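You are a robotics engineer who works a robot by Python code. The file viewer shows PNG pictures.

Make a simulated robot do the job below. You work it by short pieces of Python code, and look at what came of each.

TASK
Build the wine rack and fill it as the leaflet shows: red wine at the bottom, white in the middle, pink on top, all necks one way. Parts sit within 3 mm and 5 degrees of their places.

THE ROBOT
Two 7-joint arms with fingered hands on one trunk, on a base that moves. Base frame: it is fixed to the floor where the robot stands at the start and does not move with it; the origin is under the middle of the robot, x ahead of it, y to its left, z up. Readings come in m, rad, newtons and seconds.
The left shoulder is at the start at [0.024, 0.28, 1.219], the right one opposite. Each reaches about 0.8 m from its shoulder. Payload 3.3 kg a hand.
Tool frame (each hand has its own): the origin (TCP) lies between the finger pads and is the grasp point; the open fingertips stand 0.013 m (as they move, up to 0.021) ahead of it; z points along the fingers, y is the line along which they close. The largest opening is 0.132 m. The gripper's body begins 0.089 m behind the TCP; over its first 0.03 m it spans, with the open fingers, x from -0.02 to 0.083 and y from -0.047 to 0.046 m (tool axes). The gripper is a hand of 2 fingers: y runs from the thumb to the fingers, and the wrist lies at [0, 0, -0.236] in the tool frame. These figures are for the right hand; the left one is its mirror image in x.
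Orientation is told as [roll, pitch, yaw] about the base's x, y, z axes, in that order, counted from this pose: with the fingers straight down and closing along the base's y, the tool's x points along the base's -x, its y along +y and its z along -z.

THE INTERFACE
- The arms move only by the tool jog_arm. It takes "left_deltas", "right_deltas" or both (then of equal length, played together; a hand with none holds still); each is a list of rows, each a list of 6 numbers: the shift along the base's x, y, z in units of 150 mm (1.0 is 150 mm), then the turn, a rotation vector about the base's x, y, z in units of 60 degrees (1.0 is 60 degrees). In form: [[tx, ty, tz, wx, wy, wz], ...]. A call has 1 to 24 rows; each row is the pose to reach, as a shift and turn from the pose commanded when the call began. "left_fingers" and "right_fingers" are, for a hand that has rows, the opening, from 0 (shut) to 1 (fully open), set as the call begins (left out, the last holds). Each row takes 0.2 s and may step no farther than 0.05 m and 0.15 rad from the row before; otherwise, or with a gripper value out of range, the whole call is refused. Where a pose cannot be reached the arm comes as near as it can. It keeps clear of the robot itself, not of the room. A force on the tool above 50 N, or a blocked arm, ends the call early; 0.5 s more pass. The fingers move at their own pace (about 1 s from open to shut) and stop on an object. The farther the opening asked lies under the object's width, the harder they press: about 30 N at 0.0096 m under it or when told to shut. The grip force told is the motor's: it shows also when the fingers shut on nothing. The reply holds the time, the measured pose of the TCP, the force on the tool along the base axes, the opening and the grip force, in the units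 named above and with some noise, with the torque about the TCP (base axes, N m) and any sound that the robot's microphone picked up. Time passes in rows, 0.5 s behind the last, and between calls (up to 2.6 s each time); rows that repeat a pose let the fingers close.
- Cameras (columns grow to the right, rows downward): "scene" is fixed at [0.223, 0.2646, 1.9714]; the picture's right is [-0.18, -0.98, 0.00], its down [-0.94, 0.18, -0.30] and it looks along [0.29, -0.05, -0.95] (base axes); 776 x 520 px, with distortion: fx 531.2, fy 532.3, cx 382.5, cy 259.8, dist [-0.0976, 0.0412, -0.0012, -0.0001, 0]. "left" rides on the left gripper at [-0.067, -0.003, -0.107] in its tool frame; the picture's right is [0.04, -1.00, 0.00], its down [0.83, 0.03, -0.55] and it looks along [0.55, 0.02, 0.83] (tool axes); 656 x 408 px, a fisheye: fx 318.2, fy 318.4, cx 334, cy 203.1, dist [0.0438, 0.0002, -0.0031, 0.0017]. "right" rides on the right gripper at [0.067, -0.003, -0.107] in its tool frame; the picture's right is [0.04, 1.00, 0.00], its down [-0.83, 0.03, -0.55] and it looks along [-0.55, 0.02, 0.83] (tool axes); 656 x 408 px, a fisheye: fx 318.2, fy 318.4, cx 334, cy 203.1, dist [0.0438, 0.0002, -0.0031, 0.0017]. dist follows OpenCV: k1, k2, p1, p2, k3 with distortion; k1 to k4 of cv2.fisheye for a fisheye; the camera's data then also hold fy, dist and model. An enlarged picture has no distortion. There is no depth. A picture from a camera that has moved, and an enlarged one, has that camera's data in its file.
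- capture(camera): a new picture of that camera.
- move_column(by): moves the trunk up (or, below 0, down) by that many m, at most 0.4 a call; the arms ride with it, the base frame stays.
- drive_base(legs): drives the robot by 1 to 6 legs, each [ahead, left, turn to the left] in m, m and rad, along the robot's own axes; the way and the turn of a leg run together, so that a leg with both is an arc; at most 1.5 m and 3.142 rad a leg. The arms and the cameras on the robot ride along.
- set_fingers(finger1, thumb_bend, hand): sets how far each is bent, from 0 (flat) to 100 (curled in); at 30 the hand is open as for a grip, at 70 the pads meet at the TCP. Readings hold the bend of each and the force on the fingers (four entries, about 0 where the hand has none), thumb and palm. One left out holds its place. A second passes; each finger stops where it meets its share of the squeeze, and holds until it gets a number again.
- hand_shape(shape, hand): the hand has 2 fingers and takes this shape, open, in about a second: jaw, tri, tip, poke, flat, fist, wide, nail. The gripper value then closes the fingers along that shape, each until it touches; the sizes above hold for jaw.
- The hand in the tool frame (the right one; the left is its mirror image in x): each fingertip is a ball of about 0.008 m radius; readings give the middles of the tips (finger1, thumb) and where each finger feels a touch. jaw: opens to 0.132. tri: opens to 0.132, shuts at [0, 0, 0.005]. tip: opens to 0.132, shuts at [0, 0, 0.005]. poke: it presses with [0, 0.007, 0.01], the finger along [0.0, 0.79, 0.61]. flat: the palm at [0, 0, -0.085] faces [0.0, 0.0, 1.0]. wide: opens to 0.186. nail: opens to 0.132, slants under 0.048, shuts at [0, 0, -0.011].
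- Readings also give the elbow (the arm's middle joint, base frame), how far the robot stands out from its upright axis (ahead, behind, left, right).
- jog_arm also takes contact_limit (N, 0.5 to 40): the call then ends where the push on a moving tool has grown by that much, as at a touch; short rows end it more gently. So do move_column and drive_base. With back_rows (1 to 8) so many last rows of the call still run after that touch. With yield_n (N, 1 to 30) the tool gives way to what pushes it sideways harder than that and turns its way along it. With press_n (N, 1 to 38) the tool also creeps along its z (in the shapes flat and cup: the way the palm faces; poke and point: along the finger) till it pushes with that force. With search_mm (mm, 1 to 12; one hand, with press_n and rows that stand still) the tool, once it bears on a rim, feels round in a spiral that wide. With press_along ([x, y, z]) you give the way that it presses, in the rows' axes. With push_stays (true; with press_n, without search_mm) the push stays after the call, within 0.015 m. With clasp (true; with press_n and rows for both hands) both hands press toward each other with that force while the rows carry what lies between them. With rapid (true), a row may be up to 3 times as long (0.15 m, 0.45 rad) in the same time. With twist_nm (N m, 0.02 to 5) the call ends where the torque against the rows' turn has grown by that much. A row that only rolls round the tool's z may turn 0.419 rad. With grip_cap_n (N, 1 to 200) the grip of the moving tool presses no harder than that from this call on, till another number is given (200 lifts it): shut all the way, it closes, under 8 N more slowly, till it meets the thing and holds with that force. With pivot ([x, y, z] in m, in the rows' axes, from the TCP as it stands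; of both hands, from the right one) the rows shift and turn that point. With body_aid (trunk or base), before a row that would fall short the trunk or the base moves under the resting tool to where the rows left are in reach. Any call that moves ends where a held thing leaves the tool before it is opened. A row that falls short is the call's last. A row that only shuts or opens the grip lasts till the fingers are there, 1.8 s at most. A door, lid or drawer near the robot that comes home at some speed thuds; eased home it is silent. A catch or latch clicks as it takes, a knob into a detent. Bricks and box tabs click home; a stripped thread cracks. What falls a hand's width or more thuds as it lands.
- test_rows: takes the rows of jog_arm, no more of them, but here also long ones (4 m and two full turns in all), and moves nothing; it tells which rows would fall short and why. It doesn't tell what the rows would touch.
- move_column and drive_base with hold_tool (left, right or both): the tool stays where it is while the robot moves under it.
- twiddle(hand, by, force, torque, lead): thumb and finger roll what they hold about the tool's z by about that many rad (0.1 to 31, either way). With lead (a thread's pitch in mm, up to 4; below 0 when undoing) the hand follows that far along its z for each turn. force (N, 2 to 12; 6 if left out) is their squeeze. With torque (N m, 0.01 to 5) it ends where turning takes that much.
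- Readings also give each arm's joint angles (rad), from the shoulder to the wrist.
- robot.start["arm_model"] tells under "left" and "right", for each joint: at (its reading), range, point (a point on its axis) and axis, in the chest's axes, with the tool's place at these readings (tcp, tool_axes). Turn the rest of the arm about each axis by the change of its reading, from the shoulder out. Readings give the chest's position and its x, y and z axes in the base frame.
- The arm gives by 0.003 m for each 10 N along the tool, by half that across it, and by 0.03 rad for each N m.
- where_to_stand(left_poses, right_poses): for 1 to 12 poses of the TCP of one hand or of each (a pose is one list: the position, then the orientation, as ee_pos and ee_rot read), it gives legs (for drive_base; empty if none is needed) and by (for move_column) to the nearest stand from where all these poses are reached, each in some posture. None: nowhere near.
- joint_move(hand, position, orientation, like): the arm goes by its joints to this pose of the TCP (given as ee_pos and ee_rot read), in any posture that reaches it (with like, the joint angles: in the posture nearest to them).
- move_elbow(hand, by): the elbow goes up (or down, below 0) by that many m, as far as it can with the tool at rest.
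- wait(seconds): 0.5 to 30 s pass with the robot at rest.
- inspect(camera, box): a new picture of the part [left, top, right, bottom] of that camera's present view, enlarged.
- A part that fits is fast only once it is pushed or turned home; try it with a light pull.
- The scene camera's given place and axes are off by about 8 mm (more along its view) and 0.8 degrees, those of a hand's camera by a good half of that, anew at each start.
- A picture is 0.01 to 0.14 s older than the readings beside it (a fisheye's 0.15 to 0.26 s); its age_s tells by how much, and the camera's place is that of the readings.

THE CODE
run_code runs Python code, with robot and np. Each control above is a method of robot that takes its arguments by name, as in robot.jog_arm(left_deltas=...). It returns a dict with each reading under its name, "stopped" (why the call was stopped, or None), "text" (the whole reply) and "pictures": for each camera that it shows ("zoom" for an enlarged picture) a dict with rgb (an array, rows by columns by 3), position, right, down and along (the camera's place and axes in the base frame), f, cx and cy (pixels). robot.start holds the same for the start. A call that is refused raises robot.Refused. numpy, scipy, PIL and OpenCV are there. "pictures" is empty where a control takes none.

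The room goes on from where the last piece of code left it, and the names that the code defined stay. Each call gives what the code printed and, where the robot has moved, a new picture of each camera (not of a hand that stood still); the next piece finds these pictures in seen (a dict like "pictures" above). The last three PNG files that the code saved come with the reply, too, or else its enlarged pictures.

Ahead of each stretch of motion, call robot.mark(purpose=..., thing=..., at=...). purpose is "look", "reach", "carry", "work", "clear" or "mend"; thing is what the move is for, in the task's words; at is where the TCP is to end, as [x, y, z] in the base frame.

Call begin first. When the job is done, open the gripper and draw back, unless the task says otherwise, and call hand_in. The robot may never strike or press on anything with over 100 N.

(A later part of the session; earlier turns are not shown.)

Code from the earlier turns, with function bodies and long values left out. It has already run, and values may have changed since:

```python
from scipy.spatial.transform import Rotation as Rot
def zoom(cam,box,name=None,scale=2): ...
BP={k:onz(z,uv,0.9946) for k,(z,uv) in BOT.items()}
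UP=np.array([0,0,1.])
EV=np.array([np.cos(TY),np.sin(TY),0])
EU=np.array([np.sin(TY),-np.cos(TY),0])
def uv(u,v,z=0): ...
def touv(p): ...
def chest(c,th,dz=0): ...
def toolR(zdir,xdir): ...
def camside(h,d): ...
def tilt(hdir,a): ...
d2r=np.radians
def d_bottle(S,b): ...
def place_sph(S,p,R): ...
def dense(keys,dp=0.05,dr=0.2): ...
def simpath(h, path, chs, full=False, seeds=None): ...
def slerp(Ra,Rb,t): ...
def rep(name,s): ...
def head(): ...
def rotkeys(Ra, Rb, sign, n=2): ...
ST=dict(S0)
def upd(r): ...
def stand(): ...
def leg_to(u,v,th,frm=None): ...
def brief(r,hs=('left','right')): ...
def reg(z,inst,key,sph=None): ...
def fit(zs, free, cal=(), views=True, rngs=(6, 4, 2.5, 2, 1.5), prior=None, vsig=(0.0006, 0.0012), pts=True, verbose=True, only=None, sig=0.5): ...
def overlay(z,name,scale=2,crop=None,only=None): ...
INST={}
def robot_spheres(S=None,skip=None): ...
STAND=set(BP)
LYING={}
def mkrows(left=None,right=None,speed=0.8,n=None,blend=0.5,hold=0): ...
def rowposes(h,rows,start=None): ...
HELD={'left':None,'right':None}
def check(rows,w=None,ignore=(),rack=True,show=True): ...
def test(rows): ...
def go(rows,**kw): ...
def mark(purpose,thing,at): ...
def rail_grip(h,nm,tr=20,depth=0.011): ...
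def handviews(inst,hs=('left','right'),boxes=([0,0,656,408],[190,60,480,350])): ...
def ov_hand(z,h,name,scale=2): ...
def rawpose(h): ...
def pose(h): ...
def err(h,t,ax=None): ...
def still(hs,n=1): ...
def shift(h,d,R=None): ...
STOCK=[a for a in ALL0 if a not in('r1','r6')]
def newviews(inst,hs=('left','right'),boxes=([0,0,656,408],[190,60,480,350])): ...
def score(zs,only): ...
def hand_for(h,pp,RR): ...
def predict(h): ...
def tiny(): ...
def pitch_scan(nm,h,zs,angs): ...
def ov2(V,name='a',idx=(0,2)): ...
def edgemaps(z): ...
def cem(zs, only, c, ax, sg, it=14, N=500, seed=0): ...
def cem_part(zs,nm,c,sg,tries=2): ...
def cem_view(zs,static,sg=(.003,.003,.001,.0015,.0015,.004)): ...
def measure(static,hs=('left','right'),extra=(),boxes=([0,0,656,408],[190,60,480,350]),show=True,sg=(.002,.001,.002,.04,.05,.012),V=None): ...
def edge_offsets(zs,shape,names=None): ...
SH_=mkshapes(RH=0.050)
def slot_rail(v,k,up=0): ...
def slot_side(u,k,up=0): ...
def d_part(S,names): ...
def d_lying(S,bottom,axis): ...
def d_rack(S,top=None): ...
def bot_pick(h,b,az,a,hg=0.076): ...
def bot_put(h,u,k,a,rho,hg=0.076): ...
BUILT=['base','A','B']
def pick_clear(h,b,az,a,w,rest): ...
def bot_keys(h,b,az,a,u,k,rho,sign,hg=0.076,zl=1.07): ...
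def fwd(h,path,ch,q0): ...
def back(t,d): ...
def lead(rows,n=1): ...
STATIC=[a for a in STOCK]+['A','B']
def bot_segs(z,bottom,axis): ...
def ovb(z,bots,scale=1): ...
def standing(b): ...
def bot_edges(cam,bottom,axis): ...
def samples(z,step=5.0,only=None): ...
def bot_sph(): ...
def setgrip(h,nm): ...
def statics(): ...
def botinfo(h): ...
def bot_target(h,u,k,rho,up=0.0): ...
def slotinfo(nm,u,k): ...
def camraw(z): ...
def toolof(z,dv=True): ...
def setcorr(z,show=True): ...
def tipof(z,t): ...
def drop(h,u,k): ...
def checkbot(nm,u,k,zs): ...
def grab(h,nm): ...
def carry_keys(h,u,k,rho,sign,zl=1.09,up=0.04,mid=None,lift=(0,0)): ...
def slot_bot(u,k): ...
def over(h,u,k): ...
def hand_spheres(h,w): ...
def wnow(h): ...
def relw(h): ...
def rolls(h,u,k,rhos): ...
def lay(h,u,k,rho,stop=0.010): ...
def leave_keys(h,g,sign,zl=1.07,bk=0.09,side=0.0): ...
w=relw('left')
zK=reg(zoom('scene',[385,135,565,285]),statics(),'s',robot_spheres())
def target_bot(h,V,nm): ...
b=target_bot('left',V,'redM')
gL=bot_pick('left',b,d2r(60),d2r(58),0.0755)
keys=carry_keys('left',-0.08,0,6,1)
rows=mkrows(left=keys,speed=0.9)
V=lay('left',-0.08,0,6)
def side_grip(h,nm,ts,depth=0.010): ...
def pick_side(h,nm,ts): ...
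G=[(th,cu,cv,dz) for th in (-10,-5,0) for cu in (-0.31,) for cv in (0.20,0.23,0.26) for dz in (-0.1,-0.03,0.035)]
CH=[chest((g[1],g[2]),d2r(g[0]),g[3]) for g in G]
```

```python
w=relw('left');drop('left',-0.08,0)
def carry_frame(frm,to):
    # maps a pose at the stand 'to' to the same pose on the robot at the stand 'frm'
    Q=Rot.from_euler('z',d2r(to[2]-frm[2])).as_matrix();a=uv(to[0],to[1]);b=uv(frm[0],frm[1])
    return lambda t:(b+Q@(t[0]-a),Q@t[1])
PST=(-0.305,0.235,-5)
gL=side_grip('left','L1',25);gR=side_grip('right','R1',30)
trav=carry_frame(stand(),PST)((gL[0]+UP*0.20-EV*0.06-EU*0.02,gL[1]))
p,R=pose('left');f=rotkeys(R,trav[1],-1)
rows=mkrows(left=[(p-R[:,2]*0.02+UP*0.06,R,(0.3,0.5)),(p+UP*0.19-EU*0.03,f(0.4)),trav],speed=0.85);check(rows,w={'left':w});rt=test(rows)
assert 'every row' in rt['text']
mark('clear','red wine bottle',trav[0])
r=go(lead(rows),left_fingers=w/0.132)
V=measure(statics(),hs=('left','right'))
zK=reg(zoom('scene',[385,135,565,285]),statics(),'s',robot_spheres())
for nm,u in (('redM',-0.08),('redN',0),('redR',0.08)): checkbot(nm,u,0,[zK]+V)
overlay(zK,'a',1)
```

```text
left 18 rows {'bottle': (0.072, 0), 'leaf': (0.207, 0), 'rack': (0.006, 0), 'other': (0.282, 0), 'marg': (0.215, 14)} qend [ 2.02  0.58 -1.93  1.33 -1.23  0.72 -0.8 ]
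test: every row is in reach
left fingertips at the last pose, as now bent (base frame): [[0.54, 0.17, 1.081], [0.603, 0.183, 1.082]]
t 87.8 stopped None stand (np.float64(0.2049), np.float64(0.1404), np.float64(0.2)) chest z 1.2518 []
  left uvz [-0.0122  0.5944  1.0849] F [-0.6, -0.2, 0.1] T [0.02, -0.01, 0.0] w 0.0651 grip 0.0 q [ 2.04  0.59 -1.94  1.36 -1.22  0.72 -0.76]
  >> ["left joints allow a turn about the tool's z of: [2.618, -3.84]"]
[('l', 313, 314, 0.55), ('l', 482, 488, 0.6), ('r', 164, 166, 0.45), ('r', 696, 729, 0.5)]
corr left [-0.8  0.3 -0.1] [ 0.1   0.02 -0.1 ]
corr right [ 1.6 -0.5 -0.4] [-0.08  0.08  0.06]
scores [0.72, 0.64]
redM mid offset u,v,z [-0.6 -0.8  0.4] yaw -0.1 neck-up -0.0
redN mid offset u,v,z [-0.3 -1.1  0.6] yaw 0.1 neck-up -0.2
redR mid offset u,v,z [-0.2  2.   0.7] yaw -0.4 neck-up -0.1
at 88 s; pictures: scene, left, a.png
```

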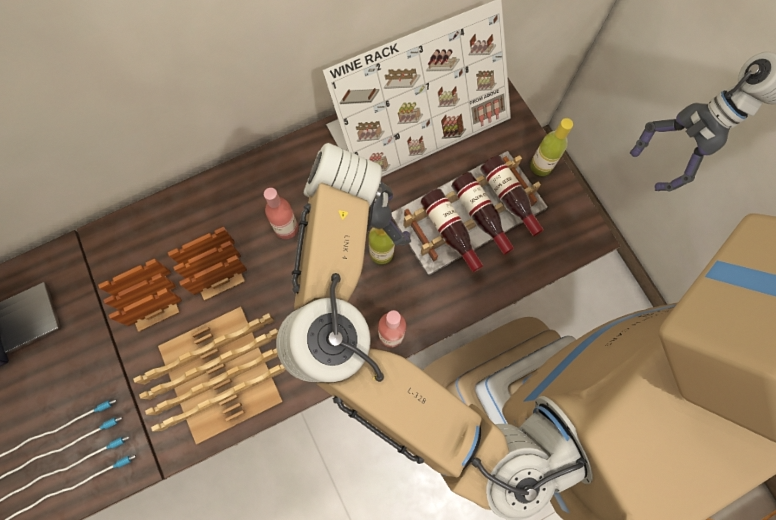

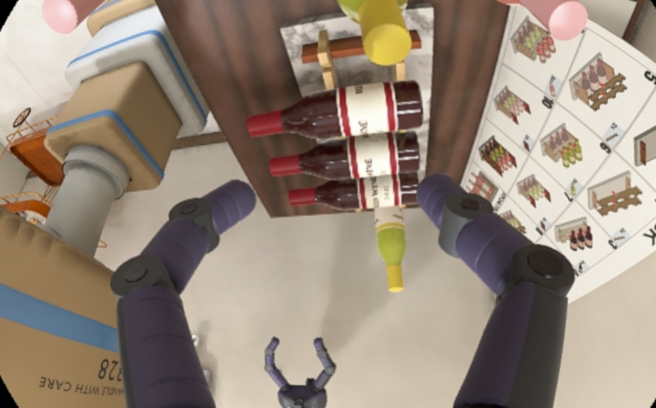

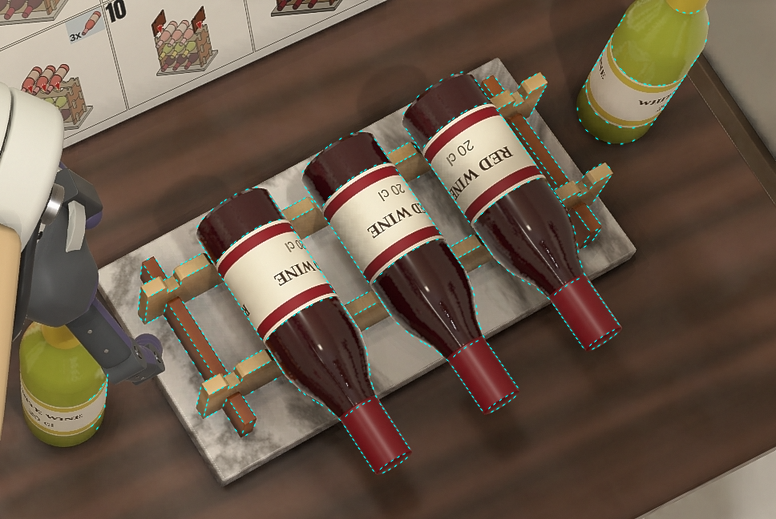

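```python
r=robot.capture(camera='scene')
from PIL import Image
Image.fromarray(r['pictures']['scene']['rgb']).resize((1552,1040),Image.LANCZOS).save('s.png')
print(stand(),ST['chest position'])
for h in('left','right'):print(h,touv(pose(h)[0]),ST[h+'_width'],np.round(ST[h+'_joint angles'],2))
print(STATIC,STAND,LYING,BUILT, globals().get('STOCK'))
for n in INST: print(n,INST[n][0],np.round(touv(INST[n][1]),4))
import linecache
print(check.__code__.co_filename, measure.__code__.co_filename, upd.__code__.co_filename)
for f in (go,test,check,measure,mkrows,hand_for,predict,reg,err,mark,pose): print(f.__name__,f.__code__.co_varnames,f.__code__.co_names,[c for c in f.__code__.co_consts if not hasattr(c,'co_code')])
```

```text
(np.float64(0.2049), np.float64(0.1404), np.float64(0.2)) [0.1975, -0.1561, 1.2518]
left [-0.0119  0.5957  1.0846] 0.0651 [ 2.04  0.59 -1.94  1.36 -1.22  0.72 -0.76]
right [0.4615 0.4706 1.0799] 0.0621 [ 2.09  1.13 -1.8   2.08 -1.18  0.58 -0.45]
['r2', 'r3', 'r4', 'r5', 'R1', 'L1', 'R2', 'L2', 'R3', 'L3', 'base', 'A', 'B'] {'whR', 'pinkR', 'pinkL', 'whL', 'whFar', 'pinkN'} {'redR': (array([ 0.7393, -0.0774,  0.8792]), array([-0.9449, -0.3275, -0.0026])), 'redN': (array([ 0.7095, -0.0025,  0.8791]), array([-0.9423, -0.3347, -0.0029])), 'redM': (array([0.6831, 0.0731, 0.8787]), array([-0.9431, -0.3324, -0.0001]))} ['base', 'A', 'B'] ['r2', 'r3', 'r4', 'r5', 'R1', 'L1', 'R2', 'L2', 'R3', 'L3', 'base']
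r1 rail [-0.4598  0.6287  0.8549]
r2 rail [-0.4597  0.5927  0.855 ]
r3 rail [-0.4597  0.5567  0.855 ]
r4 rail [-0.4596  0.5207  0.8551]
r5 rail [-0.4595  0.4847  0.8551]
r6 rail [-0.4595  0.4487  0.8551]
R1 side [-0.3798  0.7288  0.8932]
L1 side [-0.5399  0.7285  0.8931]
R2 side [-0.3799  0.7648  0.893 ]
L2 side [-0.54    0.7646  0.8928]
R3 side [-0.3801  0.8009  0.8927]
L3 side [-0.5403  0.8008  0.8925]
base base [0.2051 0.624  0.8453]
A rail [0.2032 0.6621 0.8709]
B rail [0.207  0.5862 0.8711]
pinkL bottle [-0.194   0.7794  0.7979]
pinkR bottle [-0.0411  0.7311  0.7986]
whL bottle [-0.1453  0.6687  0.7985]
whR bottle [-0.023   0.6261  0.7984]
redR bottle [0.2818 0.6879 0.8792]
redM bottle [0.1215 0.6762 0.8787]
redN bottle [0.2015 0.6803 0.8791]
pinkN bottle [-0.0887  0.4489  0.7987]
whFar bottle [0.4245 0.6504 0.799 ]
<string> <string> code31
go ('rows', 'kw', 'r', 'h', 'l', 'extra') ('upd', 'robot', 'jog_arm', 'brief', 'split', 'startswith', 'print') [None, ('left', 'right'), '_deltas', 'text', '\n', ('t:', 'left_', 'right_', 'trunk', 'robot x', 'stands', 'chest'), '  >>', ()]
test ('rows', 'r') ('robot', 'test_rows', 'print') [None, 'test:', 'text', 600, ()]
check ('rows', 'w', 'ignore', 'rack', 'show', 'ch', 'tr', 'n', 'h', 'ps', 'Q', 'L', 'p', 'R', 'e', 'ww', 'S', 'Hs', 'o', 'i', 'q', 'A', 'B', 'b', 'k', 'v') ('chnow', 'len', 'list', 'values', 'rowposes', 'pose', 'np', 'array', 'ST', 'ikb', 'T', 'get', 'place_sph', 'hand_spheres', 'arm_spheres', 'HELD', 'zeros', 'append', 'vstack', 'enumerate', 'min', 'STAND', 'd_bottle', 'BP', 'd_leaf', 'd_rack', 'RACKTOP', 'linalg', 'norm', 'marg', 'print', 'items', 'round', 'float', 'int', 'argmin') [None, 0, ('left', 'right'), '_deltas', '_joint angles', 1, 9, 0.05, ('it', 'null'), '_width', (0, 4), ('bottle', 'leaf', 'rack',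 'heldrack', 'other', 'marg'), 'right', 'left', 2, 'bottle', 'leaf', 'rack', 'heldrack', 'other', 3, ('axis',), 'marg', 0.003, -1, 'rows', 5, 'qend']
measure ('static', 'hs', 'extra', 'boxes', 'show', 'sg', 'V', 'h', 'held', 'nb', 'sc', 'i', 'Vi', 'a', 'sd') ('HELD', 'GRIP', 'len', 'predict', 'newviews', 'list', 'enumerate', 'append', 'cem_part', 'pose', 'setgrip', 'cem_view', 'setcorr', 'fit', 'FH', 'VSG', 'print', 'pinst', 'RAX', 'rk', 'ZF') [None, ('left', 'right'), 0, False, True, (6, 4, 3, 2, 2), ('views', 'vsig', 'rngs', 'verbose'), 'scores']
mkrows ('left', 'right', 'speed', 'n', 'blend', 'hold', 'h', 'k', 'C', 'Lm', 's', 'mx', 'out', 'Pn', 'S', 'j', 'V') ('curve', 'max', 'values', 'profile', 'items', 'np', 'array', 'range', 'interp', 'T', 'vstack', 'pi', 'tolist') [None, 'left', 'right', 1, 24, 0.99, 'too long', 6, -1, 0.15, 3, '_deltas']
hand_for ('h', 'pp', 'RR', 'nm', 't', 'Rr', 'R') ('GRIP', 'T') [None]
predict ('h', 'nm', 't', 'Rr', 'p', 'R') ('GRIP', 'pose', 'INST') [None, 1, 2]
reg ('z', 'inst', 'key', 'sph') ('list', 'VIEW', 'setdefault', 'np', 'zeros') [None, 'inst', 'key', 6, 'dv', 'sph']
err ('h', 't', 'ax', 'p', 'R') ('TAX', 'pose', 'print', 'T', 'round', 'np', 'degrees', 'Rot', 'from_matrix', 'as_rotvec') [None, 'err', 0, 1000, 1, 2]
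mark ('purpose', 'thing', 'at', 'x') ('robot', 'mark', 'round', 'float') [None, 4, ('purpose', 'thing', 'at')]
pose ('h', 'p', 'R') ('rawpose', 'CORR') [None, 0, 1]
at 88 s; pictures: s.png
```

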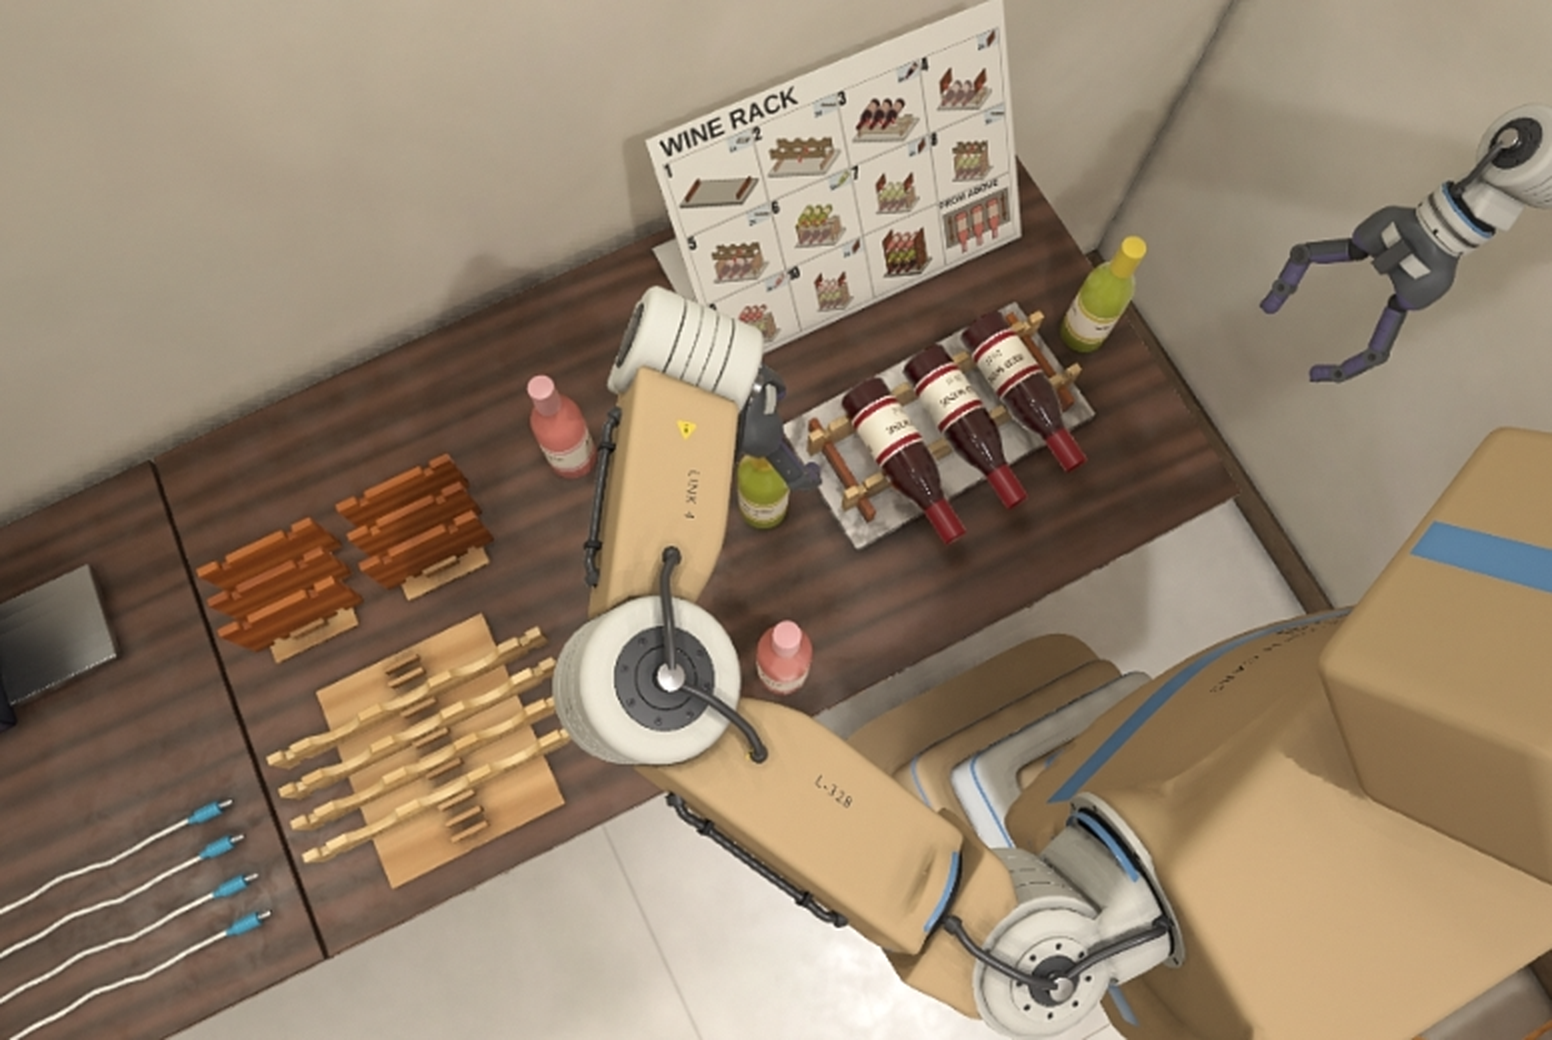

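```python
print([ (k,ST[k]) for k in ST if 'elbow' in k])
PST=(-0.305,0.235,-5);KST=(0.20,0.14,0)
gL=side_grip('left','L1',25);gR=side_grip('right','R1',30)
print(touv(gL[0]),touv(gR[0]))
mark('reach','side boards',gL[0])
r=upd(robot.drive_base(legs=[leg_to(*PST)]));brief(r)
```

```text
[('left_elbow', [0.32, 0.3171, 1.3561]), ('right_elbow', [0.4887, -0.6266, 1.3192])]
[-0.5418  0.7285  0.8871] [-0.3776  0.7288  0.887 ]
t 90.8 stopped None stand (np.float64(-0.3035), np.float64(0.231), np.float64(-4.78)) chest z 1.2504 []
  left uvz [-0.5622  0.6688  1.0855] F [-0.4, -0.4, 0.2] T [0.0, -0.01, 0.01] w 0.0651 grip 0.1 q [ 2.04  0.59 -1.93  1.37 -1.22  0.72 -0.76]
  right uvz [-0.0797  0.5864  1.0806] F [0.0, 0.0, -0.3] T [0.01, 0.02, 0.0] w 0.0621 grip 0.1 q [ 2.09  1.13 -1.8   2.08 -1.19  0.58 -0.45]
at 91 s; pictures: scene, right, left
```

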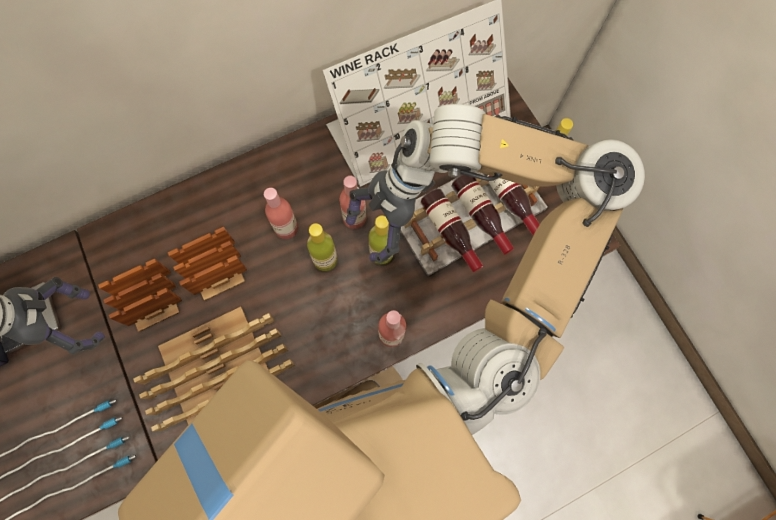

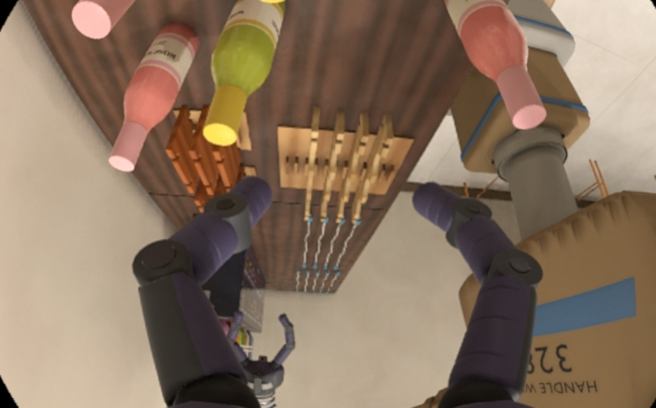

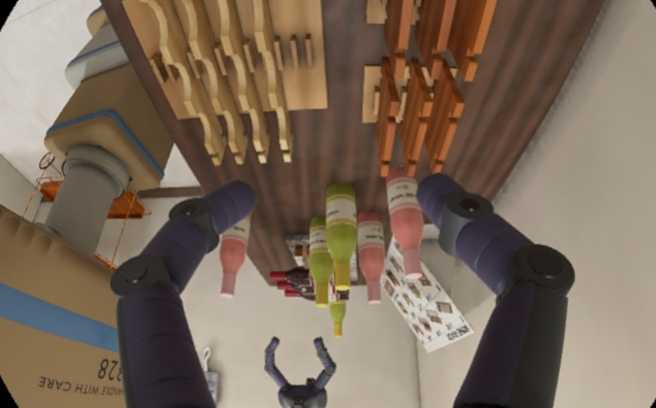

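```python
gL=side_grip('left','L1',25,0.012);gR=side_grip('right','R1',30,0.012)
hL=(gL[0]+UP*0.035,gL[1]);hR=(gR[0]+UP*0.035,gR[1])
kl=[(uv(-0.548,0.72,1.00),gL[1]),hL]
kr=[(uv(-0.36,0.69,1.075),gR[1]),(uv(-0.378,0.725,0.98),gR[1]),hR]
rows=mkrows(left=kl,right=kr,speed=0.8)
check(rows,w={'left':0.02,'right':0.02});test(rows)
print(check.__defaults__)
```

```text
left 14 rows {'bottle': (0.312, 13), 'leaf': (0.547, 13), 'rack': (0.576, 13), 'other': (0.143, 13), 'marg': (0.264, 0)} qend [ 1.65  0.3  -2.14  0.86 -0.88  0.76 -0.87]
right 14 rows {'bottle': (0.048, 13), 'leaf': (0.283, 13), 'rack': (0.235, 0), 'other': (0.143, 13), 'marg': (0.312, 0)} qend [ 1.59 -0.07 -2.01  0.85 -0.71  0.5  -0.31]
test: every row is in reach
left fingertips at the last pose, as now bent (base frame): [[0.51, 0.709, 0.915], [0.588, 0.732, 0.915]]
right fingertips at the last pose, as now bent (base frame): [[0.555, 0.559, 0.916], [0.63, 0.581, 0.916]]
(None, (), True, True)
at 91 s; pictures: scene
```

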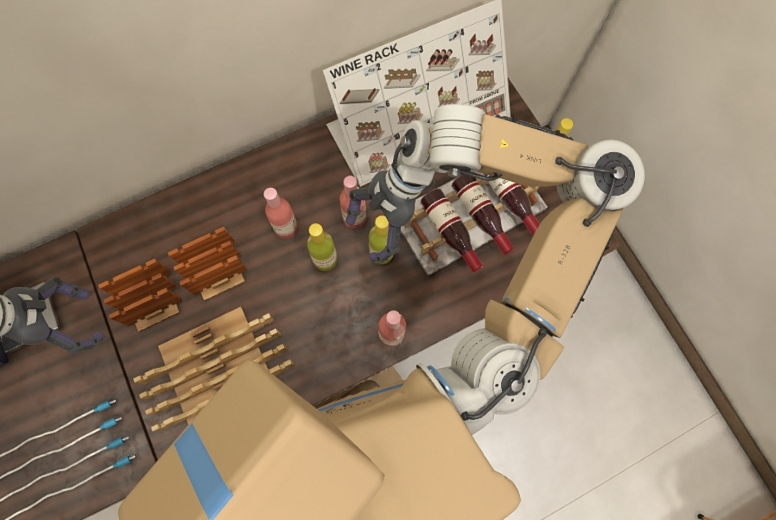

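```python
mark('reach','side boards',gL[0])
r=go(rows,left_fingers=0.125,right_fingers=0.125)
err('left',hL);err('right',hR)
V=measure(statics())
ov2(V,'a')
```

```text
t 94.6 stopped None stand (np.float64(-0.303), np.float64(0.2309), np.float64(-4.78)) chest z 1.2488 []
  left uvz [-0.5397  0.7288  0.9198] F [0.4, -0.1, 1.0] T [0.0, -0.06, 0.02] w 0.0156 grip 0.1 q [ 1.65  0.33 -2.07  0.9  -0.94  0.7  -0.89]
  right uvz [-0.3753  0.7281  0.9193] F [0.2, 0.7, 0.1] T [-0.02, 0.0, -0.03] w 0.0158 grip 0.0 q [ 1.58 -0.05 -1.95  0.88 -0.76  0.46 -0.35]
  >> ["left joints allow a turn about the tool's z of: [2.443, -4.363]", "right joints allow a turn about the tool's z of: [4.189, -3.142]"]
err left [ 2.   0.3 -0.4] [-0.06  0.26  0.1 ]
err right [ 2.2 -0.7 -0.7] [-0.23  0.27  0.36]
[('l', 782, 792, 0.34), ('l', 697, 731, 0.37), ('r', 715, 732, 0.39), ('r', 596, 604, 0.38)]
corr left [-1.7 -0.8 -1. ] [ 0.06 -0.19 -0.02]
corr right [-0.7 -0.2 -0.1] [-0.05 -0.02 -0.06]
scores [0.77, 0.78]
at 95 s; pictures: scene, right, left, a.png
```

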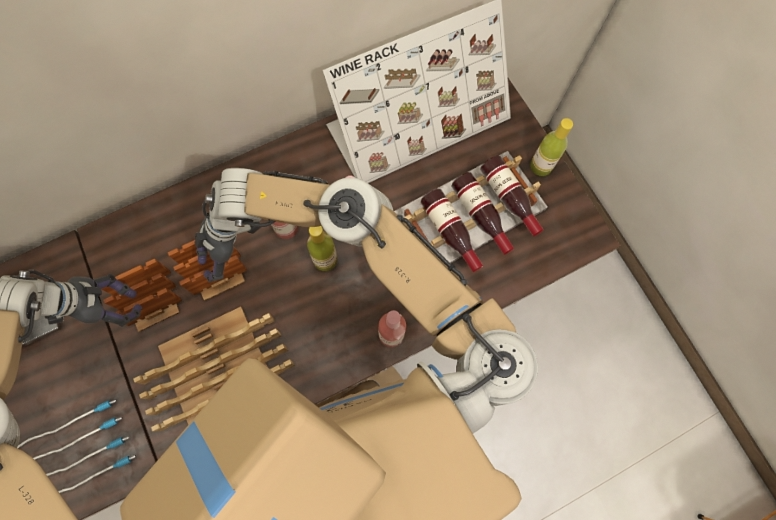

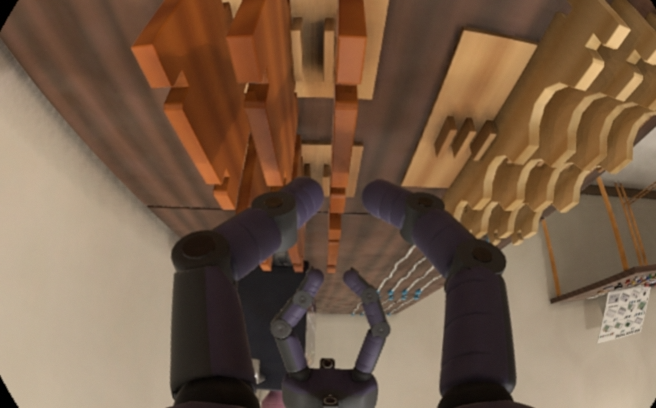

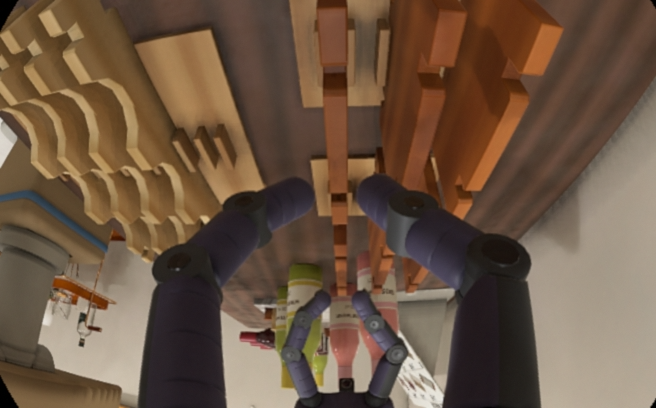

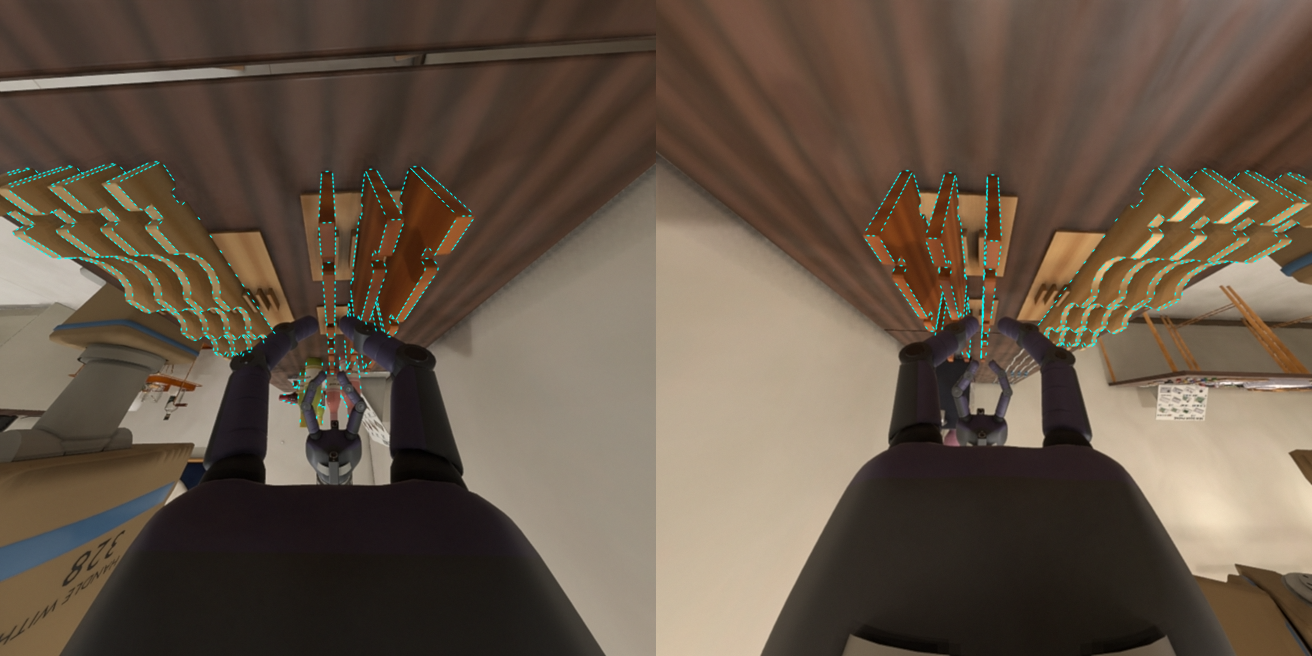

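```python
import inspect as _i
print(SH_['side'][0])
def dbox(S,nm):
    k,p,R=INST[nm];P=SH_[k][0];L=(S[:,:3]-p)@R
    lo=np.array([P[:,0].min(),-0.0045,P[:,1].min()]);hi=np.array([P[:,0].max(),0.0045,0])
    d=np.linalg.norm(np.maximum(np.maximum(lo-L,L-hi),0),axis=1)-S[:,3];return d.min(),d.argmin()
for h,nm,nb,ts in(('left','L1','L2',25),('right','R1','R2',30)):
    for dp in(0.008,0.010,0.012,0.014):
        g=side_grip(h,nm,ts,dp)
        for w in (0.0156,0.009):
            S=place_sph(hand_spheres(h,w),*g);print(h,dp,w,dbox(S,nb),dbox(S,nm))
print([ (k,ST[k]) for k in ST if 'tip' in k])
```

```text
[[-0.065  0.   ]
 [-0.045  0.   ]
 [-0.043 -0.002]
 [-0.043 -0.012]
 [-0.033 -0.012]
 [-0.033 -0.002]
 [-0.031  0.   ]
 [ 0.031  0.   ]
 [ 0.033 -0.002]
 [ 0.033 -0.012]
 [ 0.043 -0.012]
 [ 0.043 -0.002]
 [ 0.045  0.   ]
 [ 0.065  0.   ]
 [ 0.065 -0.088]
 [ 0.045 -0.088]
 [ 0.043 -0.086]
 [ 0.043 -0.076]
 [ 0.033 -0.076]
 [ 0.033 -0.086]
 [ 0.031 -0.088]
 [-0.031 -0.088]
 [-0.033 -0.086]
 [-0.033 -0.076]
 [-0.043 -0.076]
 [-0.043 -0.086]
 [-0.045 -0.088]
 [-0.065 -0.088]]
left 0.008 0.0156 (np.float64(0.0013130262067401095), np.int64(26)) (np.float64(0.00378177883784722), np.int64(29))
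left 0.008 0.009 (np.float64(0.0034667631206198417), np.int64(26)) (np.float64(0.0004817873572972916), np.int64(29))
left 0.01 0.0156 (np.float64(0.00021799075947908156), np.int64(26)) (np.float64(0.0037772342611628092), np.int64(29))
left 0.01 0.009 (np.float64(0.002597171816098762), np.int64(26)) (np.float64(0.00047724278061288435), np.int64(29))
left 0.012 0.0156 (np.float64(-0.0005257729336130522), np.int64(26)) (np.float64(0.003772689684478402), np.int64(29))
left 0.012 0.009 (np.float64(0.001566963026565357), np.int64(24)) (np.float64(0.00047269820392847363), np.int64(29))
left 0.014 0.0156 (np.float64(-0.0015121839024103845), np.int64(24)) (np.float64(0.0037681451077939913), np.int64(29))
left 0.014 0.009 (np.float64(0.0004020025347106944), np.int64(24)) (np.float64(0.0004681536272440664), np.int64(29))
right 0.008 0.0156 (np.float64(0.000890740193215396), np.int64(26)) (np.float64(0.003785641927442804), np.int64(29))
right 0.008 0.009 (np.float64(0.003124170176202805), np.int64(26)) (np.float64(0.0004856472226599188), np.int64(29))
right 0.01 0.0156 (np.float64(-9.775727136164536e-05), np.int64(26)) (np.float64(0.003782059068440204), np.int64(29))
right 0.01 0.009 (np.float64(0.0023040146284714486), np.int64(24)) (np.float64(0.0004820643636573186), np.int64(29))
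right 0.012 0.0156 (np.float64(-0.0007523931009852103), np.int64(24)) (np.float64(0.0037784762094376038), np.int64(29))
right 0.012 0.009 (np.float64(0.0010003788343533517), np.int64(24)) (np.float64(0.0004784815046547184), np.int64(29))
right 0.014 0.0156 (np.float64(-0.0020835187340542865), np.int64(24)) (np.float64(0.0037748933504350036), np.int64(29))
right 0.014 0.009 (np.float64(-3.668387248983475e-05), np.int64(24)) (np.float64(0.0004748986456521182), np.int64(29))
[('left_fingertips', [[-0.0004, 0.0154, 0.0048], [0.0, -0.0157, 0.0046]]), ('right_fingertips', [[-0.0002, 0.0159, 0.0047], [0.0, -0.0182, 0.0049]])]
at 95 s; pictures: none, as the robot has not moved
```

```python
gL=side_grip('left','L1',25,0.009);gR=side_grip('right','R1',30,0.009)
EV=uv(0,1,0)-uv(0,0,0);EU=uv(1,0,0)-uv(0,0,0)
tL=(gL[0]-EV*0.001,gL[1]);tR=(gR[0]-EV*0.002,gR[1])
rows=mkrows(left=[tL],right=[tR],speed=0.5)
mark('reach','side boards',tL[0])
r=go(rows,contact_limit=5)
err('left',tL);err('right',tR)
print([ (k,ST[k]) for k in ST if 'touch' in k or 'forces' in k])
```

```text
t 96.4 stopped None stand (np.float64(-0.303), np.float64(0.2309), np.float64(-4.78)) chest z 1.2488 []
  left uvz [-0.5435  0.7277  0.8892] F [-0.6, -0.5, -0.8] T [0.01, 0.05, -0.02] w 0.0156 grip 0.0 q [ 1.58  0.3  -2.09  0.84 -0.88  0.7  -0.92]
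  right uvz [-0.3794  0.7286  0.8881] F [0.6, 0.2, 0.4] T [-0.01, 0.0, 0.0] w 0.0158 grip 0.1 q [ 1.51 -0.07 -1.98  0.82 -0.72  0.44 -0.37]
  >> ["left joints allow a turn about the tool's z of: [2.443, -4.363]", "right joints allow a turn about the tool's z of: [2.793, -3.142]"]
err left [-1.7  0.1  1.1] [ 0.11 -0.28 -0.07]
err right [-1.8  1.8  0.1] [ 0.25 -0.16 -0.25]
[('left_finger forces', [0.0, 0.0, 0.1, 0.0, 0.0, 0.1]), ('right_finger forces', [0.0, 0.0, 0.0, 0.0, 0.1, 0.1]), ('left_touch', [[0.0, 0.0247, 0.0039], [0.0005, -0.0289, 0.0036]]), ('right_touch', [[-0.0008, 0.0278, 0.0044], [0.0008, -0.0267, 0.0032]])]
at 96 s; pictures: scene, right, left
```

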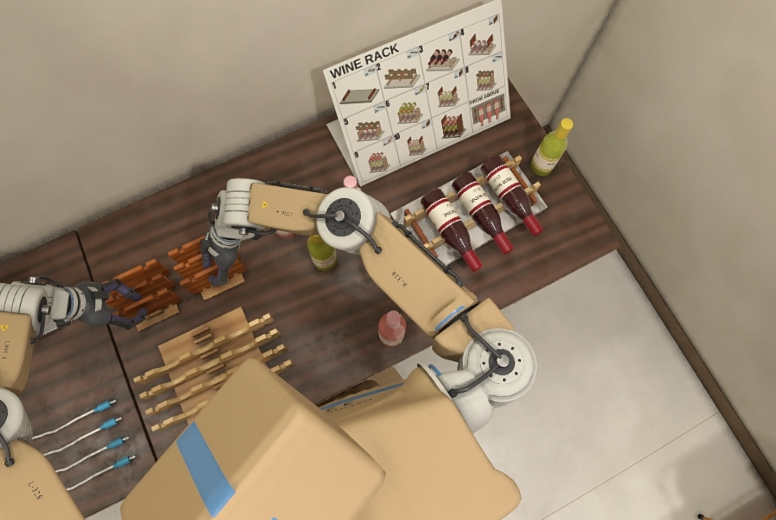

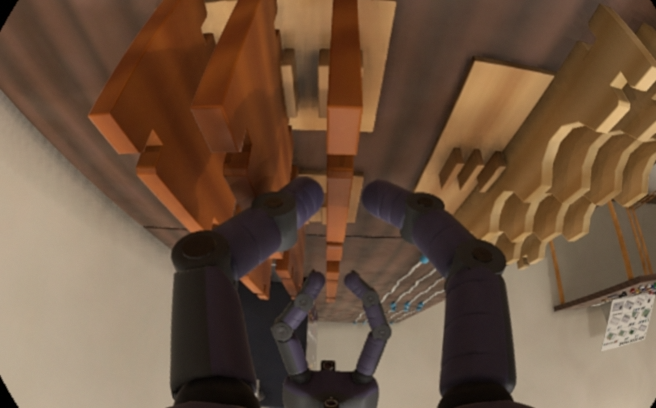

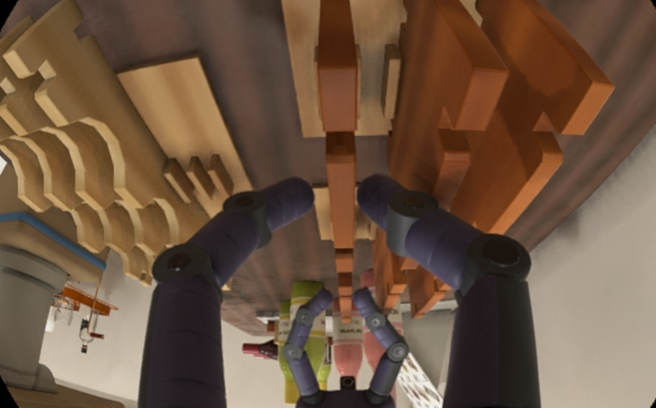

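```python
mark('reach','side boards',pose('left')[0])
r=go(still(('left','right'),2),left_fingers=0,right_fingers=0)
print([ (k,ST[k]) for k in ST if 'touch' in k or 'forces' in k or 'tips' in k])
def take(h,nm):
    setgrip(h,nm)
    for L in (STATIC,STOCK):
        if nm in L: L.remove(nm)
take('left','L1');take('right','R1')
RZ=lambda a:Rot.from_euler('z',a,degrees=True).as_matrix()
def side_target(h,k,up=0):
    u=-0.135 if h=='left' else 0.135;p,R=slot_side(u,k,up)
    c=[hand_for(h,p,R@RZ(a)) for a in(0,180)]
    return max(c,key=lambda t:t[1][:,2]@EV)
cf=carry_frame(stand(),KST)
cL=cf(side_target('left',0,0.185));cR=cf(side_target('right',0,0.185))
print(touv(cL[0]),touv(cR[0]))
pL=pose('left');pR=pose('right')
kl=[(pL[0]+UP*0.05,pL[1]),(pL[0]+UP*0.12-EV*0.005,pL[1]),cL]
kr=[(pR[0]+UP*0.05,pR[1]),(pR[0]+UP*0.12-EV*0.005,pR[1]),(uv(-0.34,0.725,1.11),slerp(pR[1],cR[1],0.45)),cR]
rows=mkrows(left=kl,right=kr,speed=0.7)
check(rows);test(rows)
```

```text
t 97.5 stopped None stand (np.float64(-0.303), np.float64(0.2309), np.float64(-4.78)) chest z 1.2487 []
  left uvz [-0.5436  0.7276  0.8889] F [0.3, 0.1, 0.4] T [-0.01, 0.01, 0.01] w 0.0041 grip 30.0 q [ 1.58  0.3  -2.09  0.84 -0.89  0.7  -0.92]
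  right uvz [-0.3793  0.7268  0.8881] F [-0.2, -0.6, 0.1] T [0.01, -0.02, -0.02] w 0.0054 grip 29.9 q [ 1.51 -0.07 -1.98  0.83 -0.72  0.43 -0.37]
  >> ["left joints allow a turn about the tool's z of: [2.443, -4.363]", "right joints allow a turn about the tool's z of: [2.793, -3.142]"]
[('left_finger forces', [28.7, 0.0, 0.1, 0.1, 28.5, 0.0]), ('left_fingertips', [[-0.0001, 0.0105, 0.0044], [0.0001, -0.009, 0.0034]]), ('right_finger forces', [27.1, 0.0, 0.0, 0.1, 27.1, 0.1]), ('right_fingertips', [[0.0003, 0.0092, 0.0045], [-0.0005, -0.0083, 0.0041]]), ('left_touch', [[-0.0002, 0.0044, 0.0049], [-0.0001, -0.0038, 0.0043]]), ('right_touch', [[-0.0004, 0.0053, 0.0041], [0.0008, -0.0042, 0.0039]])]
[-0.4705  0.6914  1.1162] [-0.2065  0.7316  1.1152]
left 22 rows {'bottle': (0.245, 8), 'leaf': (0.482, 9), 'rack': (0.542, 21), 'heldrack': (0.51, 0), 'other': (0.026, 4), 'marg': (0.103, 19)} qend [ 2.19  0.2  -1.83  1.7  -1.34  0.13  1.54]
right 22 rows {'bottle': (0.037, 21), 'leaf': (0.245, 21), 'rack': (0.307, 0), 'heldrack': (0.29, 21), 'other': (0.026, 4), 'marg': (0.135, 19)} qend [ 2.15  0.28 -1.82  1.76 -1.31  0.01  1.43]
test: every row is in reach
left fingertips at the last pose, as now bent (base frame): [[0.539, 0.635, 1.112], [0.531, 0.652, 1.113]]
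right fingertips at the last pose, as now bent (base frame): [[0.643, 0.412, 1.111], [0.65, 0.395, 1.112]]
at 97 s; pictures: scene, right, left
```

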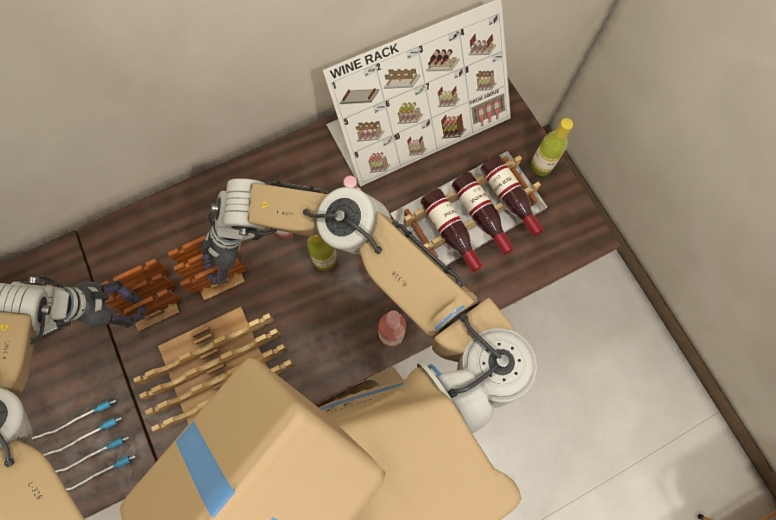

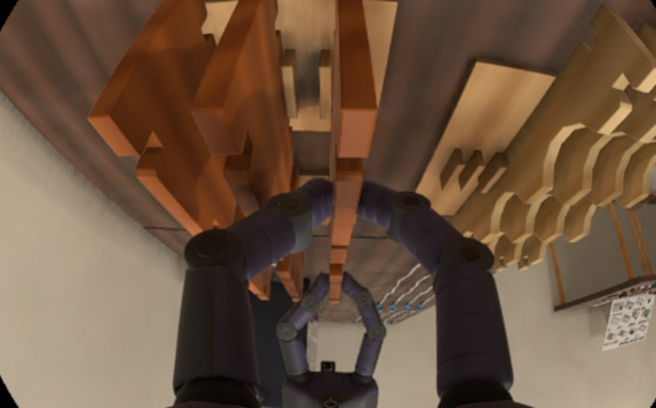

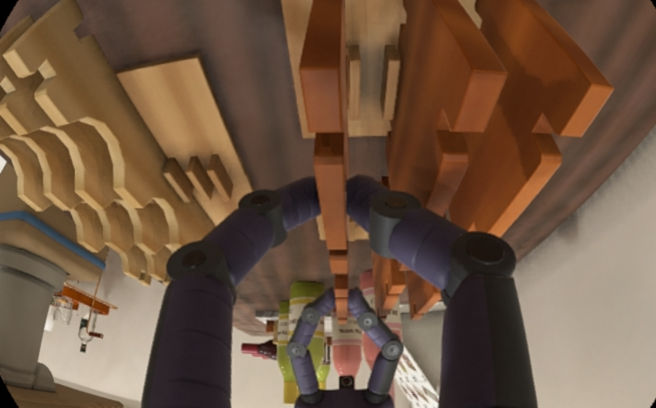

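```python
def rposes(h,rows):
    p,R=pose(h);return [(p+0.15*np.array(x[:3]),Rot.from_rotvec(np.array(x[3:])*np.pi/3).as_matrix()@R) for x in rows[h+'_deltas']]
def cstat(rows,w=None,names=None,held=True):
    for h in('left','right'):
        if h+'_deltas' not in rows: continue
        o=[];o2=[]
        for p,R in rposes(h,rows):
            S=place_sph(hand_spheres(h,(w or {}).get(h,max(ST[h+'_width'],0.009))),p,R)
            N=[n for n in (names or STATIC) if INST[n][0] in('side','rail')]
            o.append(min(dbox(S,n)[0] for n in N))
            if held and HELD.get(h) is not None:
                H=place_sph(HELD[h],p,R);o2.append(min(dbox(H,n)[0] for n in N))
        print(h,'hand',np.round(np.array(o)*1000).astype(int),'\n   held',np.round(np.array(o2)*1000).astype(int))
cstat(rows)
```

```text
left hand [  9  21  46  80 100 112 122 131 139 147 154 161 168 175 182 190 197 204 211 216 220 221] 
   held [ 25  25  26  29  37  44  51  58  64  71  78  84  90  97 103 110 116 122 129 134 137 139]
right hand [  9  18  39  68  97 121 138 153 167 178 187 195 200 205 210 213 216 219 224 228 231 232] 
   held [ 25  25  26  28  37  54  68  81  94 105 114 121 127 131 134 136 140 146 155 162 168 171]
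at 97 s; pictures: none, as the robot has not moved
```

```python
mark('carry','side boards',side_target('left',0)[0])
r=go(rows)
err('left',cL);err('right',cR)
print([ (k,ST[k]) for k in ST if 'touch' in k or 'forces' in k or 'elbow' in k])
```

```text
t 103.1 stopped None stand (np.float64(-0.303), np.float64(0.2309), np.float64(-4.78)) chest z 1.2493 []
  left uvz [-0.4683  0.6913  1.116 ] F [-0.4, -0.4, 0.3] T [-0.03, -0.01, 0.01] w 0.0042 grip 29.6 q [ 2.29  0.16 -1.97  1.71 -1.2   0.21  1.59]
  right uvz [-0.2062  0.7312  1.1143] F [0.1, 1.0, -1.7] T [0.01, 0.04, 0.04] w 0.0057 grip 30.4 q [ 2.23  0.27 -1.92  1.79 -1.21  0.05  1.47]
  >> ["left joints allow a turn about the tool's z of: [4.712, -1.396]", "right joints allow a turn about the tool's z of: [1.571, -4.712]"]
err left [ 2.2 -0.1 -0.1] [-0.16 -0.25 -0.27]
err right [ 0.3 -0.4 -0.9] [-0.07 -0.02  0.11]
[('left_finger forces', [28.9, 0.1, 0.1, 0.0, 28.9, 0.1]), ('left_elbow', [0.265, 0.729, 1.4308]), ('right_finger forces', [27.5, 0.0, 0.0, 0.1, 27.5, 0.0]), ('right_elbow', [0.4998, 0.1426, 1.4151]), ('left_touch', [[0.0006, 0.005, 0.0055], [-0.0002, -0.0043, 0.0045]]), ('right_touch', [[0.0005, 0.0053, 0.0036], [0.0007, -0.0035, 0.0043]])]
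at 103 s; pictures: scene, right, left
```

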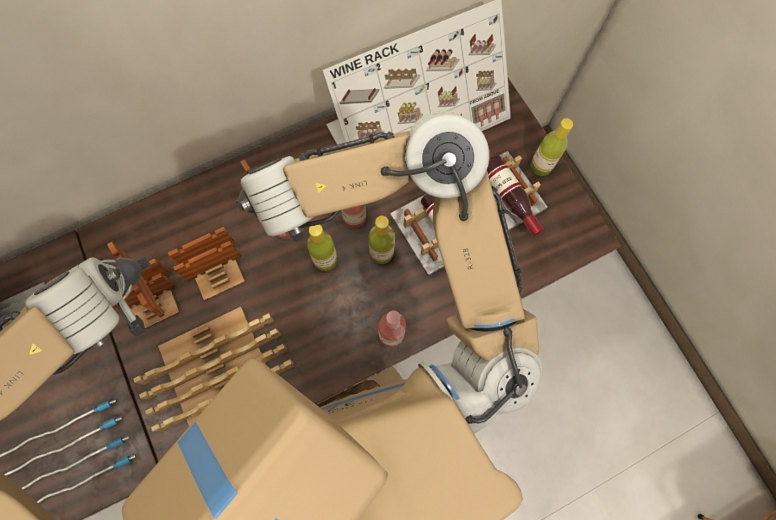

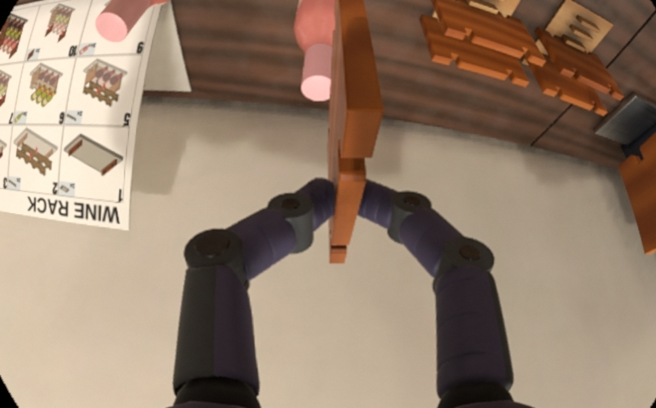

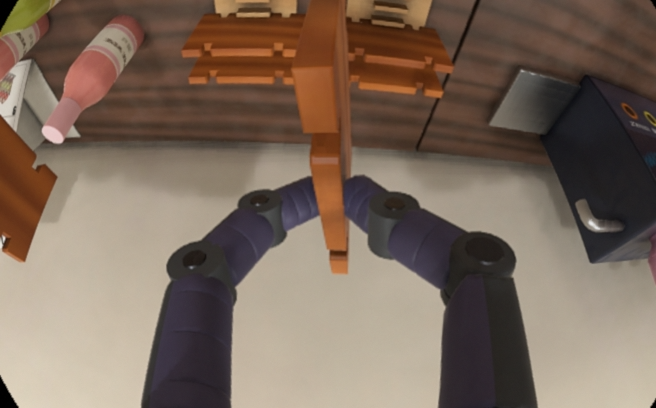

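```python
V=measure(statics(),sg=(0.002,0.001,0.002,0.05,0.05,0.04))
ov2(V,'a')
print(leg_to(*KST))
```

```text
[('l', 600, 604, 0.36), ('l', 364, 411, 0.29), ('r', 596, 608, 0.44), ('r', 194, 233, 0.45)]
corr left [-1.  -1.8 -1.2] [-0.14 -0.04 -0.21]
corr right [ 0.4 -1.4  0.3] [ 0.25 -0.06 -0.16]
scores [0.88, 0.85, 0.74, 0.75]
L1 [-667.1  104.6  276.2] rot deg [ 2.86  0.19 95.54]
R1 [-405.3  130.1  276.5] rot deg [  3.11   0.08 -86.72]
[-0.11186339171338512, -0.49887914652498505, -0.08351133192492427]
at 103 s; pictures: a.png
```

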